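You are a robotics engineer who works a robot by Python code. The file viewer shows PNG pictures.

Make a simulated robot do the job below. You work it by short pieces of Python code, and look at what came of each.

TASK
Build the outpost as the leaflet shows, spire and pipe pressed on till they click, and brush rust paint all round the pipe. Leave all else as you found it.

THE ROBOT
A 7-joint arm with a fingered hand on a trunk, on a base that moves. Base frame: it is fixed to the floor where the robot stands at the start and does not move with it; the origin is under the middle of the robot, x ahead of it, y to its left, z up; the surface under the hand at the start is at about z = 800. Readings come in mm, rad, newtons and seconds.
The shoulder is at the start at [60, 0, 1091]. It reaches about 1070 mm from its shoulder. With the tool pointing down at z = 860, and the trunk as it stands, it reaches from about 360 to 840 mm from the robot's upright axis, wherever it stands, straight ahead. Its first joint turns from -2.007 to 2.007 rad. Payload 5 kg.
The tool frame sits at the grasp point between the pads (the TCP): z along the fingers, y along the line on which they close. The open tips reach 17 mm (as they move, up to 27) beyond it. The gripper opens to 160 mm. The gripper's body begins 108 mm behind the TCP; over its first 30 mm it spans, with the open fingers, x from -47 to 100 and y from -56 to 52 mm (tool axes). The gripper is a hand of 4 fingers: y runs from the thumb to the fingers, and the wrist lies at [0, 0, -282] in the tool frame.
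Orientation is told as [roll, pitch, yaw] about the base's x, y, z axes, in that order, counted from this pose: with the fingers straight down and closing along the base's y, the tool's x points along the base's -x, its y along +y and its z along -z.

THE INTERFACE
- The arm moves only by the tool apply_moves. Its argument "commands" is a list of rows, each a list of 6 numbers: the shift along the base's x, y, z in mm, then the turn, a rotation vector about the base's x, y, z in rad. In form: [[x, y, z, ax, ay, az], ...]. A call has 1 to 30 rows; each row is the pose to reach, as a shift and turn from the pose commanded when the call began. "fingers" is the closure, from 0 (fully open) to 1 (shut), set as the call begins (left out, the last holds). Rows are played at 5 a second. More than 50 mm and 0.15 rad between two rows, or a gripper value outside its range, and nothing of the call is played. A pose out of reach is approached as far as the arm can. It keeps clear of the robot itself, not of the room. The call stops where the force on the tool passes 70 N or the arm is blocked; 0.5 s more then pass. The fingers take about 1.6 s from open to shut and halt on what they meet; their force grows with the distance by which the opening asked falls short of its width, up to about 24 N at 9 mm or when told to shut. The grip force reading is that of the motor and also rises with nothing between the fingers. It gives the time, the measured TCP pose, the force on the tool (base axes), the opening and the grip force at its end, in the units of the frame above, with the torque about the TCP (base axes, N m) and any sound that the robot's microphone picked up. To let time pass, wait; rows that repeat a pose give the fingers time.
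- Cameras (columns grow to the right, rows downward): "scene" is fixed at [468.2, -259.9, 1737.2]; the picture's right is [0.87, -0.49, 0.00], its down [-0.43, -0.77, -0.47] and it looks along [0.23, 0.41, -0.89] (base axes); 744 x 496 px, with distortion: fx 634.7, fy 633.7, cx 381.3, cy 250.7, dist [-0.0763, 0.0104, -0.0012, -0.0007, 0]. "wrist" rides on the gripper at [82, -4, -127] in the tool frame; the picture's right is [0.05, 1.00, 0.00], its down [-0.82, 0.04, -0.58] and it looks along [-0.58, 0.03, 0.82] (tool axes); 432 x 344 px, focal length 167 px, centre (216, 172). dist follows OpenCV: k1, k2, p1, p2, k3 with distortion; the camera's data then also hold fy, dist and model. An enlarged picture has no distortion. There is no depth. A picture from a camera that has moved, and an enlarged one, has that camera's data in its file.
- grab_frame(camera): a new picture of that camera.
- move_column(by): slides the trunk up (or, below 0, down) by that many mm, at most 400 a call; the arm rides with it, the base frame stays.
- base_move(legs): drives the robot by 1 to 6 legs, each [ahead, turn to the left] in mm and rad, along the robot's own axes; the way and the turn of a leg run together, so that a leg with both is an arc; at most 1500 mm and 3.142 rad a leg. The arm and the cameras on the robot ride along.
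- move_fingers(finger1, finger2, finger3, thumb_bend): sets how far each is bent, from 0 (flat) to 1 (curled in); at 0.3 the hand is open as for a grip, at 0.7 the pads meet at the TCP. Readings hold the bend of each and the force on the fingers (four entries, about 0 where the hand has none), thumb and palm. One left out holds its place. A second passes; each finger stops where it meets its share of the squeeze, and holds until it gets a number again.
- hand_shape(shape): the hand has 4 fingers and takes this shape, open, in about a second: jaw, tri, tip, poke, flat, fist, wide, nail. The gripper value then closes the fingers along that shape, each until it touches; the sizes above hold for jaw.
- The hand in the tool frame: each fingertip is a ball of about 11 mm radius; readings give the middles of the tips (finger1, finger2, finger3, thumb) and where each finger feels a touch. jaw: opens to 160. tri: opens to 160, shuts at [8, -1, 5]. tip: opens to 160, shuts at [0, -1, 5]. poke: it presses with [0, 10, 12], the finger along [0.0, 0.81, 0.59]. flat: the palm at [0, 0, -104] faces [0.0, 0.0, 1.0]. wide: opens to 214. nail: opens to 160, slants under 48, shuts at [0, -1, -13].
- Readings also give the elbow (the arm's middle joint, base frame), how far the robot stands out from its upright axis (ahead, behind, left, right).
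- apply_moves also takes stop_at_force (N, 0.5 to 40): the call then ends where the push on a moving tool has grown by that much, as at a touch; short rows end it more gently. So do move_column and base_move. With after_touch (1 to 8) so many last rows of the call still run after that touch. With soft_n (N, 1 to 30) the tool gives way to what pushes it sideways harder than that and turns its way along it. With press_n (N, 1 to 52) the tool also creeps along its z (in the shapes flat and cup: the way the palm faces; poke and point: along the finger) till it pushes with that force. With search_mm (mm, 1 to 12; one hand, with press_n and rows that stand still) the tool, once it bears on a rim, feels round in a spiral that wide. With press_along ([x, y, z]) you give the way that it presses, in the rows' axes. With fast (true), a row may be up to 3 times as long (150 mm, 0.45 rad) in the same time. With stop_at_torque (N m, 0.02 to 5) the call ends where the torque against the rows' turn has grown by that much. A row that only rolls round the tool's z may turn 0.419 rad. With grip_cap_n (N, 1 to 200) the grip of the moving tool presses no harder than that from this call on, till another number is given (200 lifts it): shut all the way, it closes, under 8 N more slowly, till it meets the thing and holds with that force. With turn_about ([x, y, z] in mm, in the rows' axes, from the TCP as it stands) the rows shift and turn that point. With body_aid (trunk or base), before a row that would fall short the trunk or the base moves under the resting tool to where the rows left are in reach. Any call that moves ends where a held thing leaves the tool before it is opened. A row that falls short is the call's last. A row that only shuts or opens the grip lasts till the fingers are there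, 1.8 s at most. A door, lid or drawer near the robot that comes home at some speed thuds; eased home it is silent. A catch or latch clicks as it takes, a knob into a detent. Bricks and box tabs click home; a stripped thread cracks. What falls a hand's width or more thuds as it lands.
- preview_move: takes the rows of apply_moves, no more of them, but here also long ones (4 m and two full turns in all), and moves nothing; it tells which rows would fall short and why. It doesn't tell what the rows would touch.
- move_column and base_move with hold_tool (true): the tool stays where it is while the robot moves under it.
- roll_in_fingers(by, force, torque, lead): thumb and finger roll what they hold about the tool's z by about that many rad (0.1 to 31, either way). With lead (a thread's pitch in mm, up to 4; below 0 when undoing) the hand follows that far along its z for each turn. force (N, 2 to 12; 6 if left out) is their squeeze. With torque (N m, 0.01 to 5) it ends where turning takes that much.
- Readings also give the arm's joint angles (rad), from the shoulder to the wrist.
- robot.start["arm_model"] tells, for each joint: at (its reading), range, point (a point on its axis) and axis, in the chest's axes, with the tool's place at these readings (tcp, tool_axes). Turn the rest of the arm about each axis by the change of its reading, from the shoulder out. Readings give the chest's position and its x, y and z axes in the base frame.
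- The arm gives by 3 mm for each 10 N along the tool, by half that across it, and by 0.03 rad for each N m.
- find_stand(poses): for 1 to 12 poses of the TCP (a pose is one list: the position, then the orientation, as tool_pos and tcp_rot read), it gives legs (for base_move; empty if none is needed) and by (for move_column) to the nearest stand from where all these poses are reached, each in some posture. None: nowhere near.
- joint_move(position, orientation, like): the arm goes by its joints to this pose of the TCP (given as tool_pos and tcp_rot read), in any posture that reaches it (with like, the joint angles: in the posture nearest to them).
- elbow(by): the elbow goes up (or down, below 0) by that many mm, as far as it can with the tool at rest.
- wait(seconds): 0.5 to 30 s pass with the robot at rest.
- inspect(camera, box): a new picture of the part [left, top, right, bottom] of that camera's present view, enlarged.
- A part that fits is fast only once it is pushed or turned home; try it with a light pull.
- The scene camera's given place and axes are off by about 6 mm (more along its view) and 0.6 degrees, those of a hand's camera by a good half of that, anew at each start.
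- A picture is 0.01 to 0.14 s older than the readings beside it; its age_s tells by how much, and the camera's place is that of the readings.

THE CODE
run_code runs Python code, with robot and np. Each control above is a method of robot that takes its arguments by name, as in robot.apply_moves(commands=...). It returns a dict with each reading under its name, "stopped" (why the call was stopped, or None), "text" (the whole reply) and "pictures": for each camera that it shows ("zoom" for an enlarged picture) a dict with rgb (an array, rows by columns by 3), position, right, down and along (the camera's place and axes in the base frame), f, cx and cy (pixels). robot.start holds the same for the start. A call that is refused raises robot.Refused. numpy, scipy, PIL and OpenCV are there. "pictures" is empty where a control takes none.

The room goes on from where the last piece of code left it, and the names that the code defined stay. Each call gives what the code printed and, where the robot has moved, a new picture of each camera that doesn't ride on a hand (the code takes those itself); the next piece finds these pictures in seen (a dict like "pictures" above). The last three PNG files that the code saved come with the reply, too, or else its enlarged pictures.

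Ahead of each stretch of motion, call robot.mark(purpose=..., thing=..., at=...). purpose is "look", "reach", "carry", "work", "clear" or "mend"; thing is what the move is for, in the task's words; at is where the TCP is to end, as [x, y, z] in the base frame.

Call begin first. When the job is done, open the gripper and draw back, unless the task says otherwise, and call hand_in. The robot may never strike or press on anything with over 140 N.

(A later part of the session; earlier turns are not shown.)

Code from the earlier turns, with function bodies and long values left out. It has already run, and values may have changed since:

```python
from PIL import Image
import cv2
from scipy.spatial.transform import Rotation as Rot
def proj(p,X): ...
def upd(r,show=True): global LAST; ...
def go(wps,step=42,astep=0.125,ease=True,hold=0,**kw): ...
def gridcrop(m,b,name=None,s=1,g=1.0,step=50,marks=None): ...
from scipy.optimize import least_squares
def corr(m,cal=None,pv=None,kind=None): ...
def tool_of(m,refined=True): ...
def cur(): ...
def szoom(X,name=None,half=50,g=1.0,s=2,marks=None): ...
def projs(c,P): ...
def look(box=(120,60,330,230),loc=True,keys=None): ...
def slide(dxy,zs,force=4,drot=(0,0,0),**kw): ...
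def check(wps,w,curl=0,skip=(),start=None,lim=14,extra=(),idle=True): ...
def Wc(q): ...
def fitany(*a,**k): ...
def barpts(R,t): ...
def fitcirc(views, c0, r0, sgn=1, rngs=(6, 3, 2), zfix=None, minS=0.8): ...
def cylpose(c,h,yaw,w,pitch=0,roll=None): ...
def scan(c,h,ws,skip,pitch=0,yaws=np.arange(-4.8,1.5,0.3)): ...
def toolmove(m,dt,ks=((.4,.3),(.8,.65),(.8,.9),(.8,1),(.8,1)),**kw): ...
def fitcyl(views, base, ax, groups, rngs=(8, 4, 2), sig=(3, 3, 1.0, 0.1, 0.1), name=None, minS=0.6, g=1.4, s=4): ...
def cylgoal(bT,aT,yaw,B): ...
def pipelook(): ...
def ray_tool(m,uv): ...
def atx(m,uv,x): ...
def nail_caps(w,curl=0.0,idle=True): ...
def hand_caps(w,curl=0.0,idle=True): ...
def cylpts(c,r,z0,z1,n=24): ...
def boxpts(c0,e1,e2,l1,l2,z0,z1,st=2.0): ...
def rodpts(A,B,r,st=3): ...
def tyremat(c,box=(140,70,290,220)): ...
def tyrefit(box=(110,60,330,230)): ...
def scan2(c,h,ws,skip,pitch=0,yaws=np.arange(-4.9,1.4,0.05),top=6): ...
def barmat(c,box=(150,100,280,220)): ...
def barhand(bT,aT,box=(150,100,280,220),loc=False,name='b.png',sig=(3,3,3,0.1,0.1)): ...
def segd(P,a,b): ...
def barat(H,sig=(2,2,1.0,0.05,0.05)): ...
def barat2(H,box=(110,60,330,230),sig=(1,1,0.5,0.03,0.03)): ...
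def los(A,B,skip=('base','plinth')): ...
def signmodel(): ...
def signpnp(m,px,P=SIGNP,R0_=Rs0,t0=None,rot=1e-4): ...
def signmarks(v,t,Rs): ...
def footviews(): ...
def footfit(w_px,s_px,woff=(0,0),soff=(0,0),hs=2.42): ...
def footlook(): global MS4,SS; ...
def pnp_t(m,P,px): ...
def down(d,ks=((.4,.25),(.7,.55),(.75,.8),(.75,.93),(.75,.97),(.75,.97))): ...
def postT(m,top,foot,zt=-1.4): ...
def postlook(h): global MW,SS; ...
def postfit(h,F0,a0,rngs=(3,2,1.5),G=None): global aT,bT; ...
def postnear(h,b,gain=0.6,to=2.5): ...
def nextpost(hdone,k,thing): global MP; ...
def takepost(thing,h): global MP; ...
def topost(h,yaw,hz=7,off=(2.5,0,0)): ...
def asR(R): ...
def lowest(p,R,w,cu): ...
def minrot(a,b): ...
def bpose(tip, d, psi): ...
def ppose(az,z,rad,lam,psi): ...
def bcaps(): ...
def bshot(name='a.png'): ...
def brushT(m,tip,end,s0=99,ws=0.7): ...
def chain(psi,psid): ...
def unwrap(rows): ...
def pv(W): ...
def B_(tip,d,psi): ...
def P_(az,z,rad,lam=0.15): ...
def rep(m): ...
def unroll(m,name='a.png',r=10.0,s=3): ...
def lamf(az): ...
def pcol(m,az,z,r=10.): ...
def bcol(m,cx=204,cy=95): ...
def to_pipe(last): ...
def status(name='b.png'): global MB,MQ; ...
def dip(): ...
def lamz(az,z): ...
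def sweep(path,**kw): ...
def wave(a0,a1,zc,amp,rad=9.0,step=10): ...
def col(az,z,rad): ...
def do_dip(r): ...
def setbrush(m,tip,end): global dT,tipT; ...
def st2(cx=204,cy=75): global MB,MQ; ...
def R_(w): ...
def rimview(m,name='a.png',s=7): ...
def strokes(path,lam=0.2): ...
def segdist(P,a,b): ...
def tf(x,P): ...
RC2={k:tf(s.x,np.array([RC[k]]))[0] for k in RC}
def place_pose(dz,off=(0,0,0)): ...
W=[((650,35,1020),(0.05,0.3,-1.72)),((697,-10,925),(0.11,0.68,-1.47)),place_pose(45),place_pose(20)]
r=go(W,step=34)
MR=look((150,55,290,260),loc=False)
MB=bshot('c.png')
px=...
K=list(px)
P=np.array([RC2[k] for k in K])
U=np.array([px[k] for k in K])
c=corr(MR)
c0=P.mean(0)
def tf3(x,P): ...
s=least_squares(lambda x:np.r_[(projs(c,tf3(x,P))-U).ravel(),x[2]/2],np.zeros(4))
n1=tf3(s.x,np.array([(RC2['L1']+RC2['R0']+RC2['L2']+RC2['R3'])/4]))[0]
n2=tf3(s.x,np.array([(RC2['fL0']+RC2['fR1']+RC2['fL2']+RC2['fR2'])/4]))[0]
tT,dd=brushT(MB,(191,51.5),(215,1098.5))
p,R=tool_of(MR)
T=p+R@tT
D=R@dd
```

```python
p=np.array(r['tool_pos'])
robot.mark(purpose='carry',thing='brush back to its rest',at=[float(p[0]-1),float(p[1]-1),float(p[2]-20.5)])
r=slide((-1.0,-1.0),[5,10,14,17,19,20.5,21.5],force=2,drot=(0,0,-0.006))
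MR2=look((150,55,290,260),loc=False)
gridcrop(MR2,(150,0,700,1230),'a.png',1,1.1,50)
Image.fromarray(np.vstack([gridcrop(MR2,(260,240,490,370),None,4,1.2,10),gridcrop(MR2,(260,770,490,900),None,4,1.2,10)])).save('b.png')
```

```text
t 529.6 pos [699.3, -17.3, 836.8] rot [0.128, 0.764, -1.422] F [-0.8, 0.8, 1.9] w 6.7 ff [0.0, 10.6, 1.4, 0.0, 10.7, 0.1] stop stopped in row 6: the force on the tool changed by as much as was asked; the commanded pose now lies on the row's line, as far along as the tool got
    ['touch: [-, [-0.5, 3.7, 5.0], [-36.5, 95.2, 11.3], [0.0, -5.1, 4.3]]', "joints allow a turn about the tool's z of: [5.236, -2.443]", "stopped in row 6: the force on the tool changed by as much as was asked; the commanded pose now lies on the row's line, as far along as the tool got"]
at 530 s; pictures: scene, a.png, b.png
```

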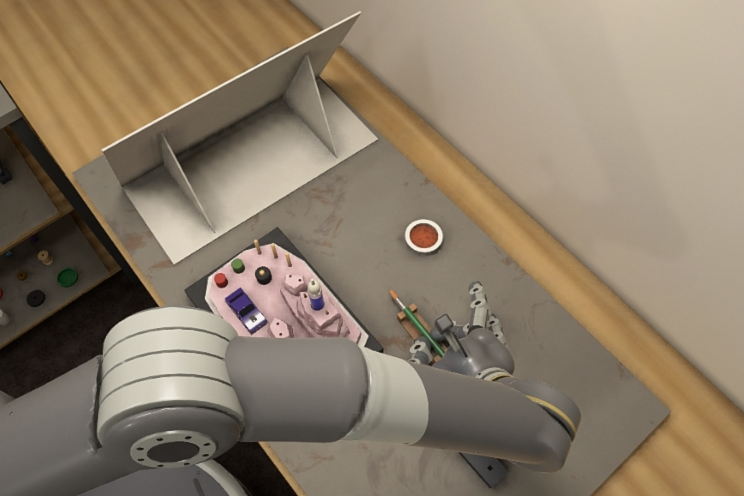

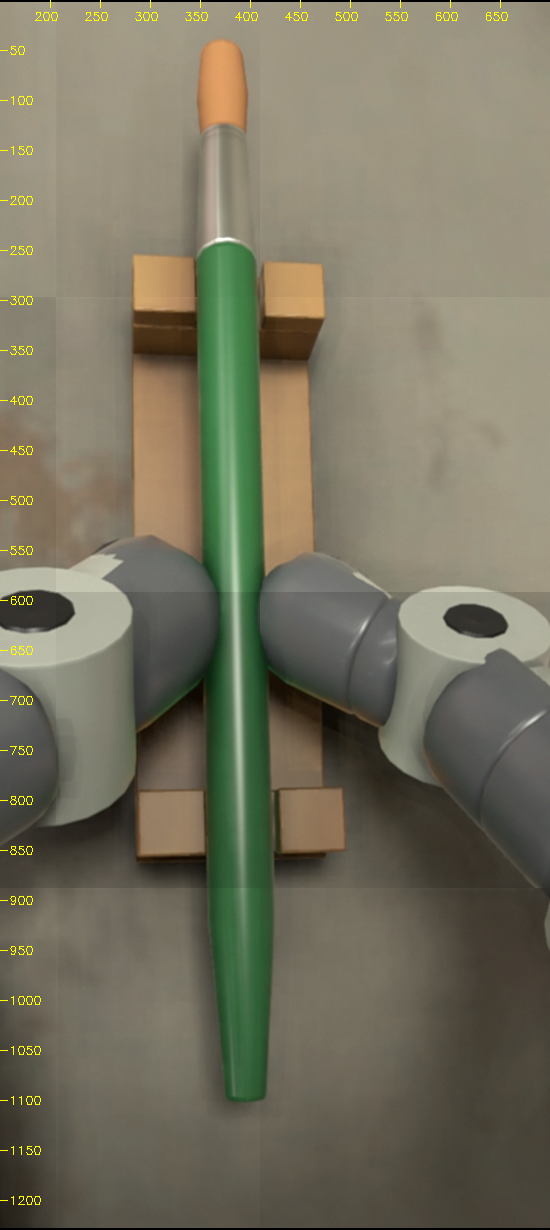

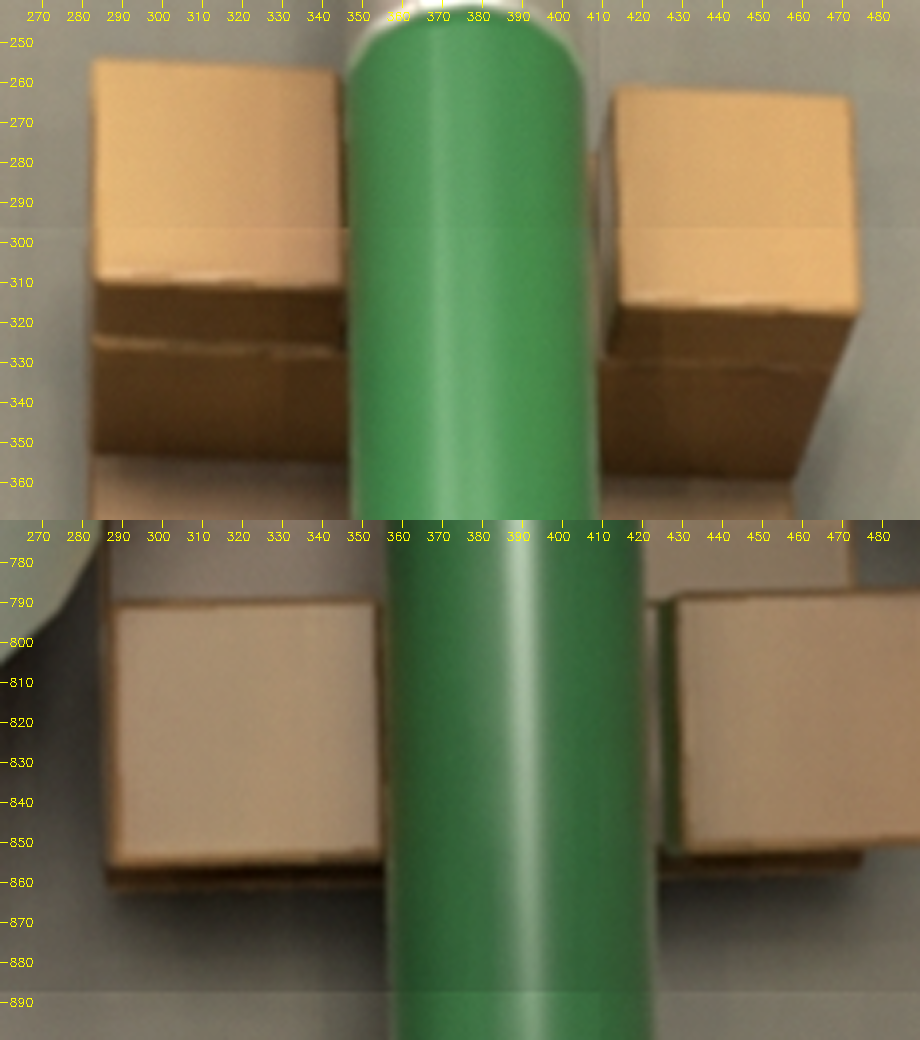

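```python
p=np.array(r['tool_pos'])
robot.mark(purpose='clear',thing='brush',at=[float(p[0]),float(p[1]),float(p[2]+45)])
r=upd(robot.apply_moves(commands=[[0,0,0,0,0,0],[0,0,0,0,0,0],[0,0,0,0,0,0],[0,0,3,0,0,0],[0,0,12,0,0,0],[0,0,28,0,0,0],[0,0,45,0,0,0]],fingers=0.86))
MR3=look((150,55,290,260),loc=False)
gridcrop(MR3,(100,0,750,1230),'a.png',1,1.1,50)
```

```text
t 532.4 pos [700.0, -17.6, 882.2] rot [0.122, 0.765, -1.427] F [-0.8, -0.1, -1.2] w 23.2 ff [0.0, 0.0, 0.0, 0.0, 0.1, 0.0] stop None
    ["joints allow a turn about the tool's z of: [5.236, -2.443]"]
at 532 s; pictures: scene, a.png
```

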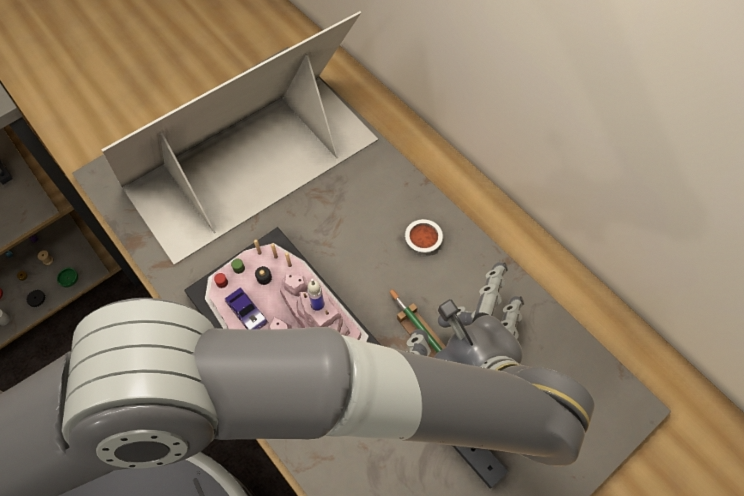

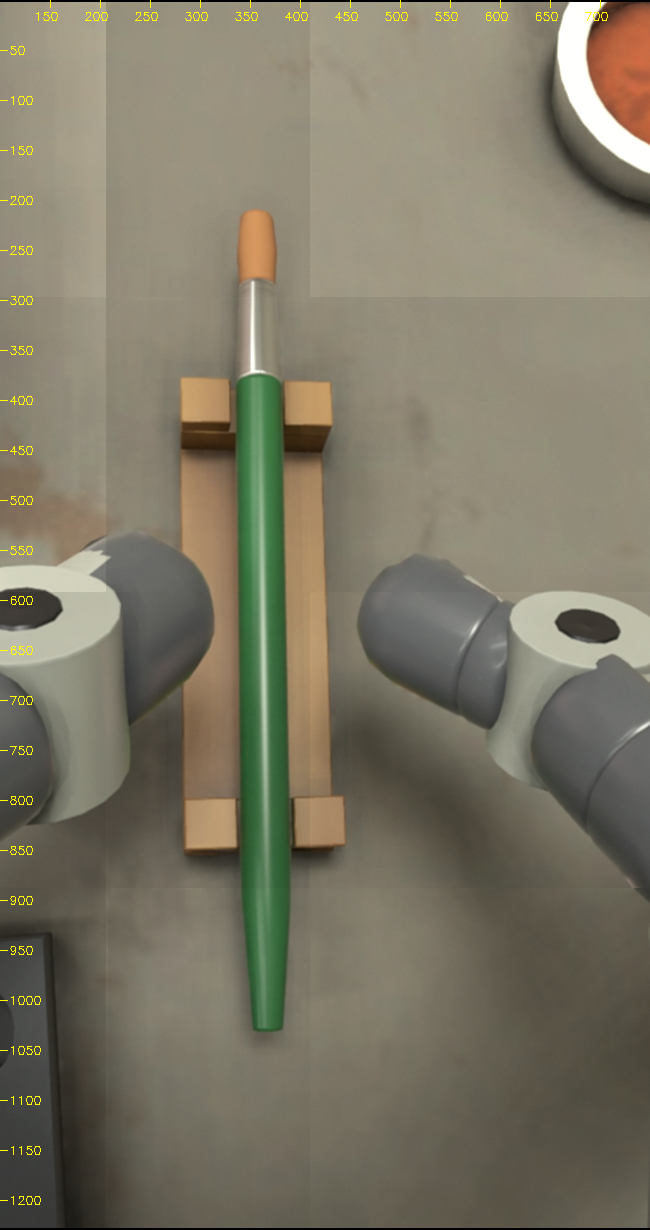

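```python
p,r0=cur()
W=[(p+[0,-15,45],r0),((660,-110,1000),(0.08,0.6,-1.48)),((590,-210,1040),(0.03,0.45,-1.55))]
print(pv(W))
robot.mark(purpose='clear',thing='outpost',at=[590,-210,1040])
r=go(W,step=34,fingers=0.0)
SD=szoom((520,125,860),None,95)
Image.fromarray(SD['rgb']).save('a.png'); print(SD['rgb'].shape)
```

```text
every row is in reach
t 534.9 pos [589.2, -208.3, 1039.9] rot [0.03, 0.449, -1.547] F [-0.1, -0.6, -0.2] w 160.1 ff [0.0, 0.0, 0.0, 0.0, 0.0, 0.1] stop None
    ["joints allow a turn about the tool's z of: [5.411, -1.92]"]
(1140, 1482, 3)
at 535 s; pictures: scene, a.png
```

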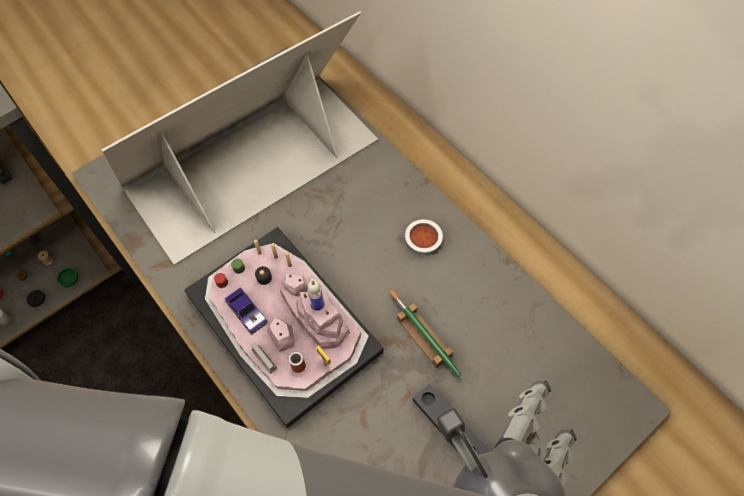

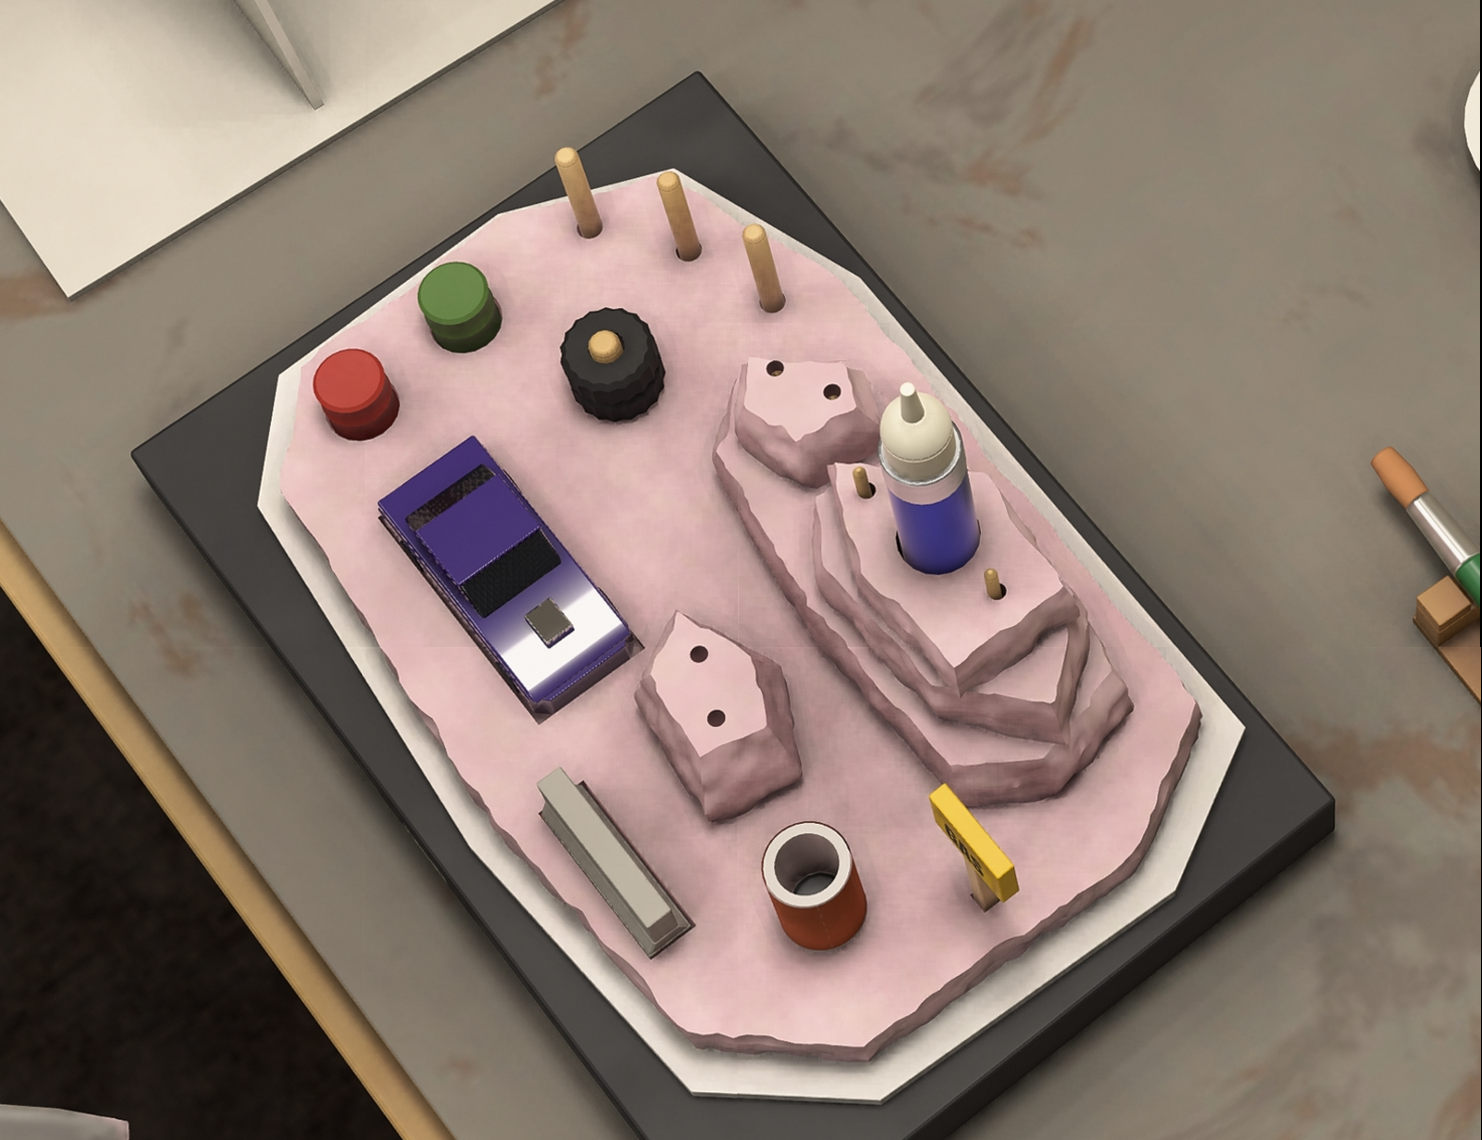

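```python
import os,glob
print([(f,Image.open(f).size) for f in glob.glob('*.png')])
s0=robot.start['pictures']['scene']['rgb']; s1=robot.grab_frame(camera='scene')['pictures']['scene']['rgb']
Image.fromarray(cv2.resize(np.vstack([s0,s1]),None,fx=1.5,fy=1.5,interpolation=cv2.INTER_CUBIC)).save('a.png')
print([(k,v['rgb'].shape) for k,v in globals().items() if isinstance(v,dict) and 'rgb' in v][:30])
```

```text
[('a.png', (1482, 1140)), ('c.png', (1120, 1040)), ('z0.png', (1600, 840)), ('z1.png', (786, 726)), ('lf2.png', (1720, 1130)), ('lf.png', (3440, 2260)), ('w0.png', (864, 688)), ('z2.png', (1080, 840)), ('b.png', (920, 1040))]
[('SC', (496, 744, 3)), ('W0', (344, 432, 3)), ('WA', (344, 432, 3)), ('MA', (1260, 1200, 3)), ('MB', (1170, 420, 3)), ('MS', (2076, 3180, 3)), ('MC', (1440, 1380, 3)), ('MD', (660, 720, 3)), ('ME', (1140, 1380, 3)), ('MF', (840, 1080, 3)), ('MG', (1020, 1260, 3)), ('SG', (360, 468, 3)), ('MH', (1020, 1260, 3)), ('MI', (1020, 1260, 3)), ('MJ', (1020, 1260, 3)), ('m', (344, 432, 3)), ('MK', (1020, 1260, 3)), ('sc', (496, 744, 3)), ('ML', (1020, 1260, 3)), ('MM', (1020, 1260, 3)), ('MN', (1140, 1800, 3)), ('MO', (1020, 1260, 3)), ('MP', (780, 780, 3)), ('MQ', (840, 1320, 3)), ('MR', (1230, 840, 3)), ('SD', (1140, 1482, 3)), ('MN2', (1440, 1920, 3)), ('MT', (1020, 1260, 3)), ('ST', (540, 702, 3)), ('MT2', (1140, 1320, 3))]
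at 535 s; pictures: a.png
```

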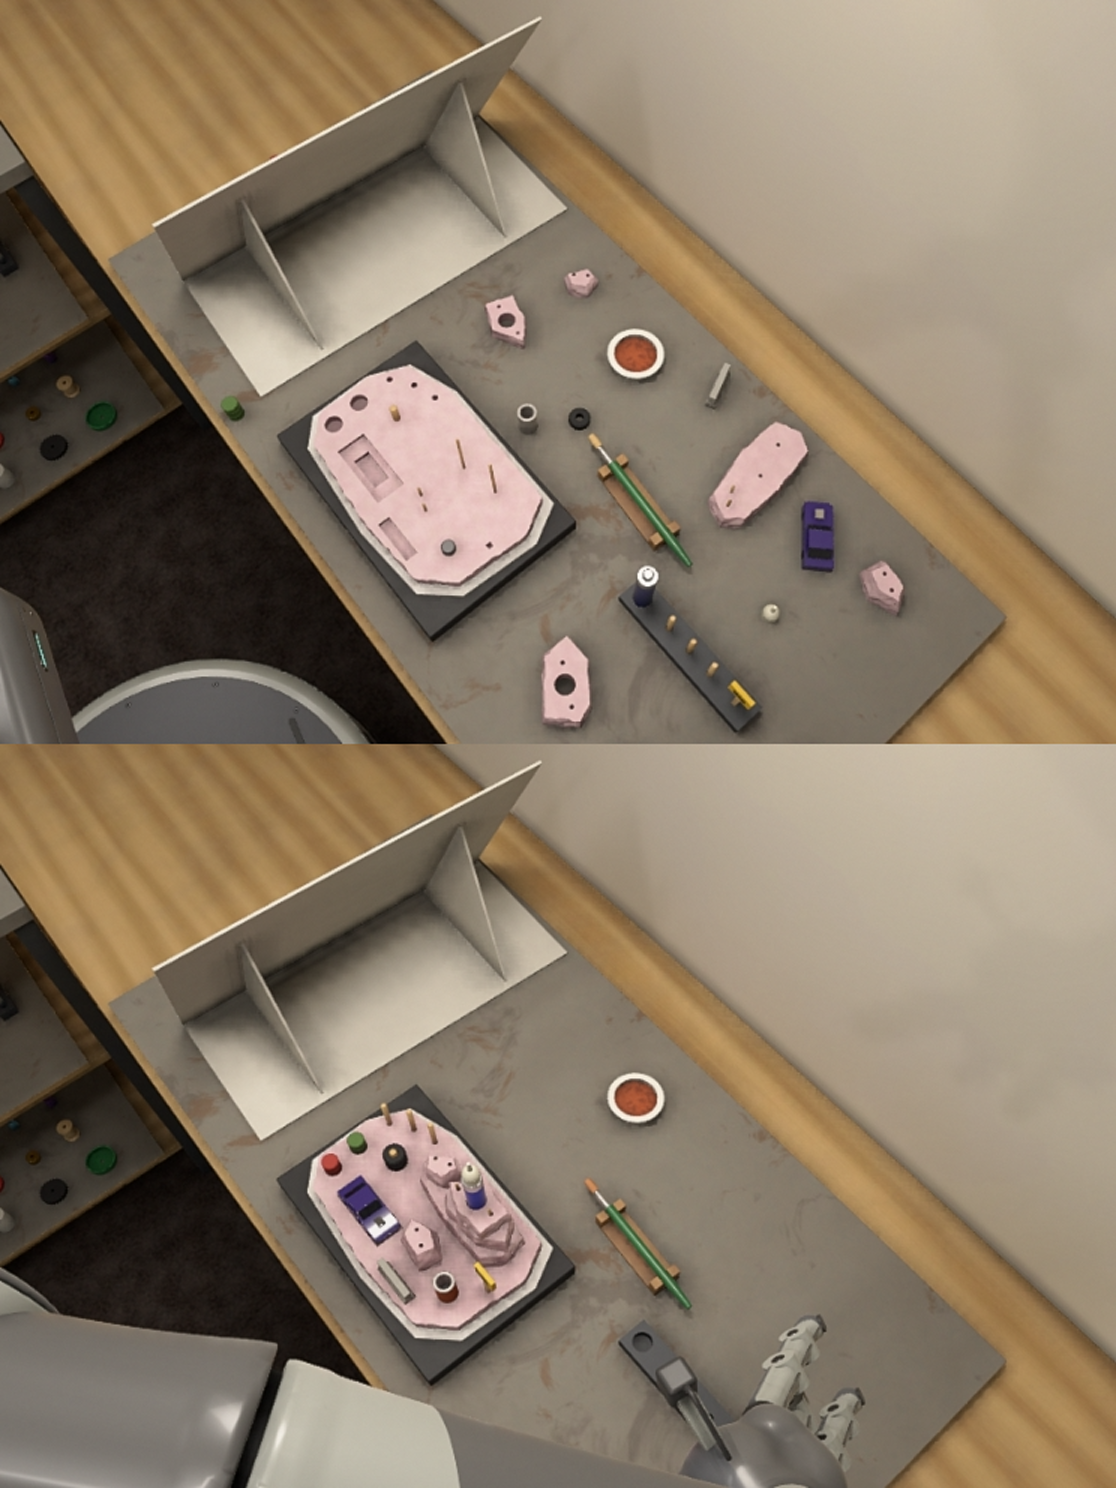

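```python
Image.open('lf2.png').save('b.png')
```

```text
at 535 s; pictures: b.png
```

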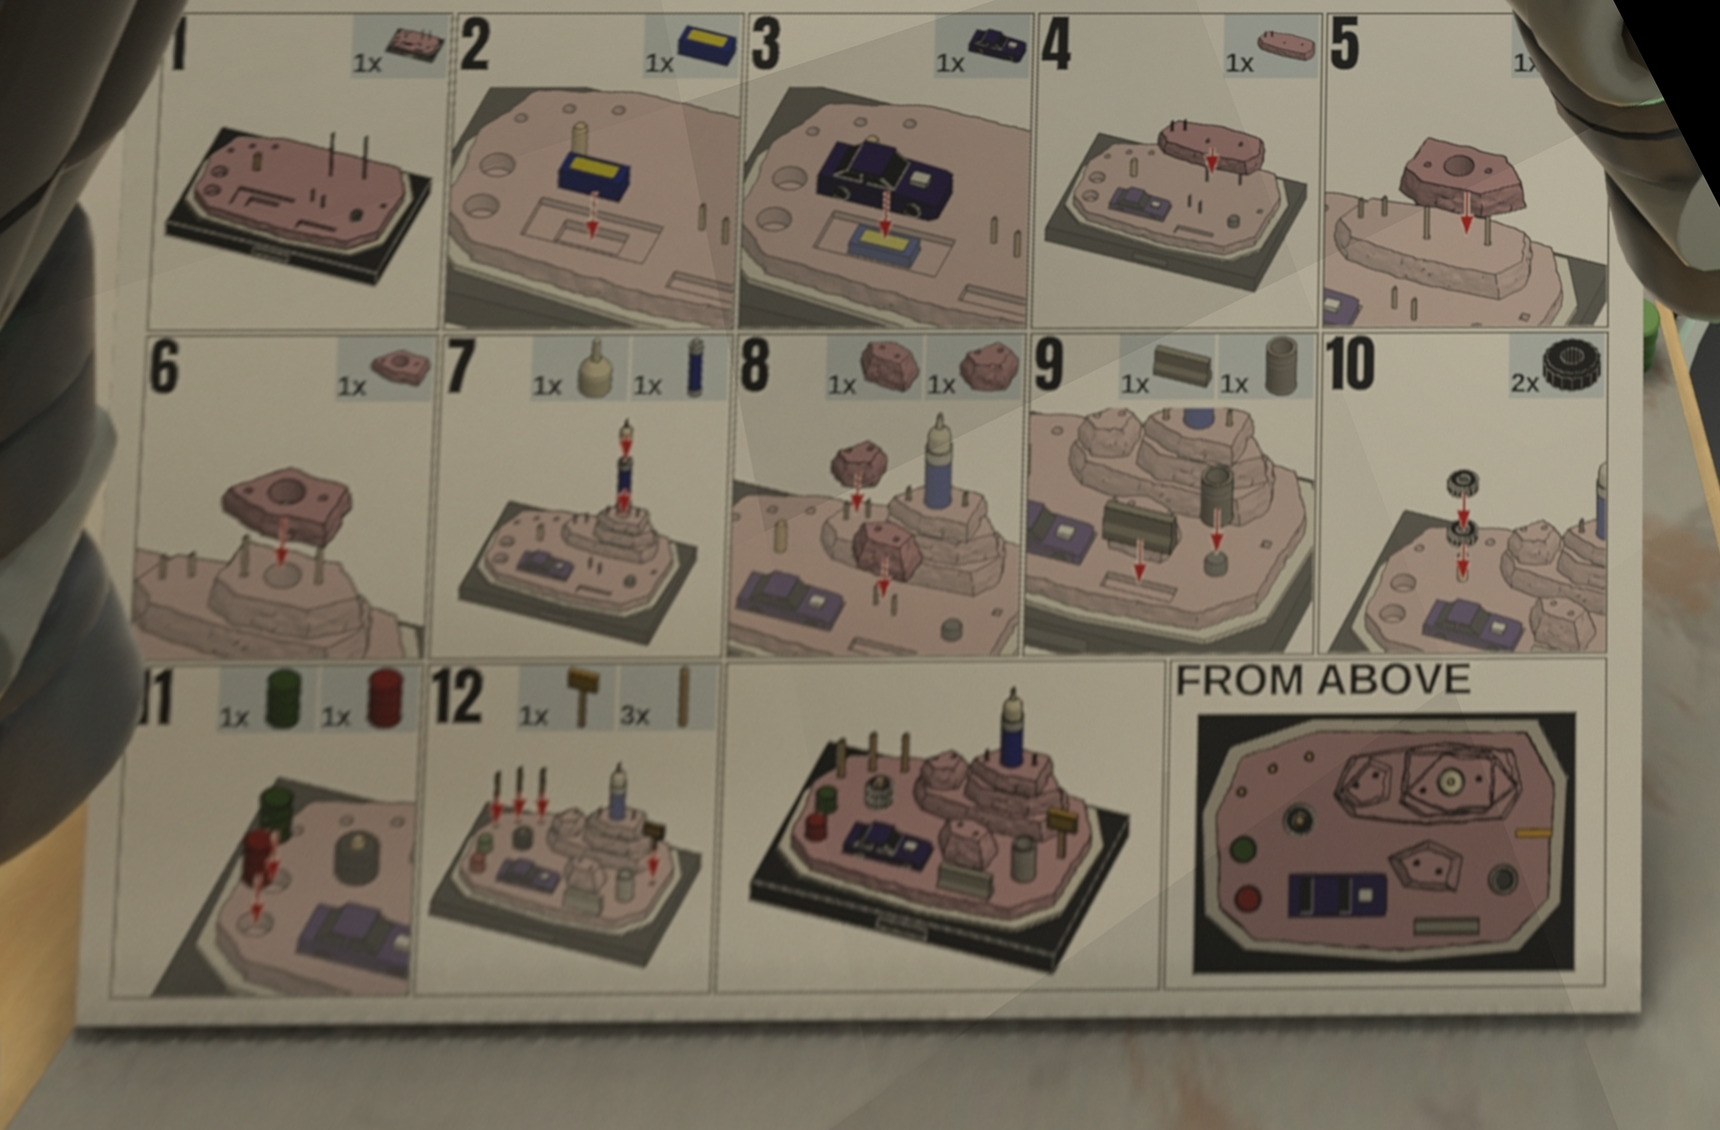

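Request:
hand_in()

```text
Handed in.
```

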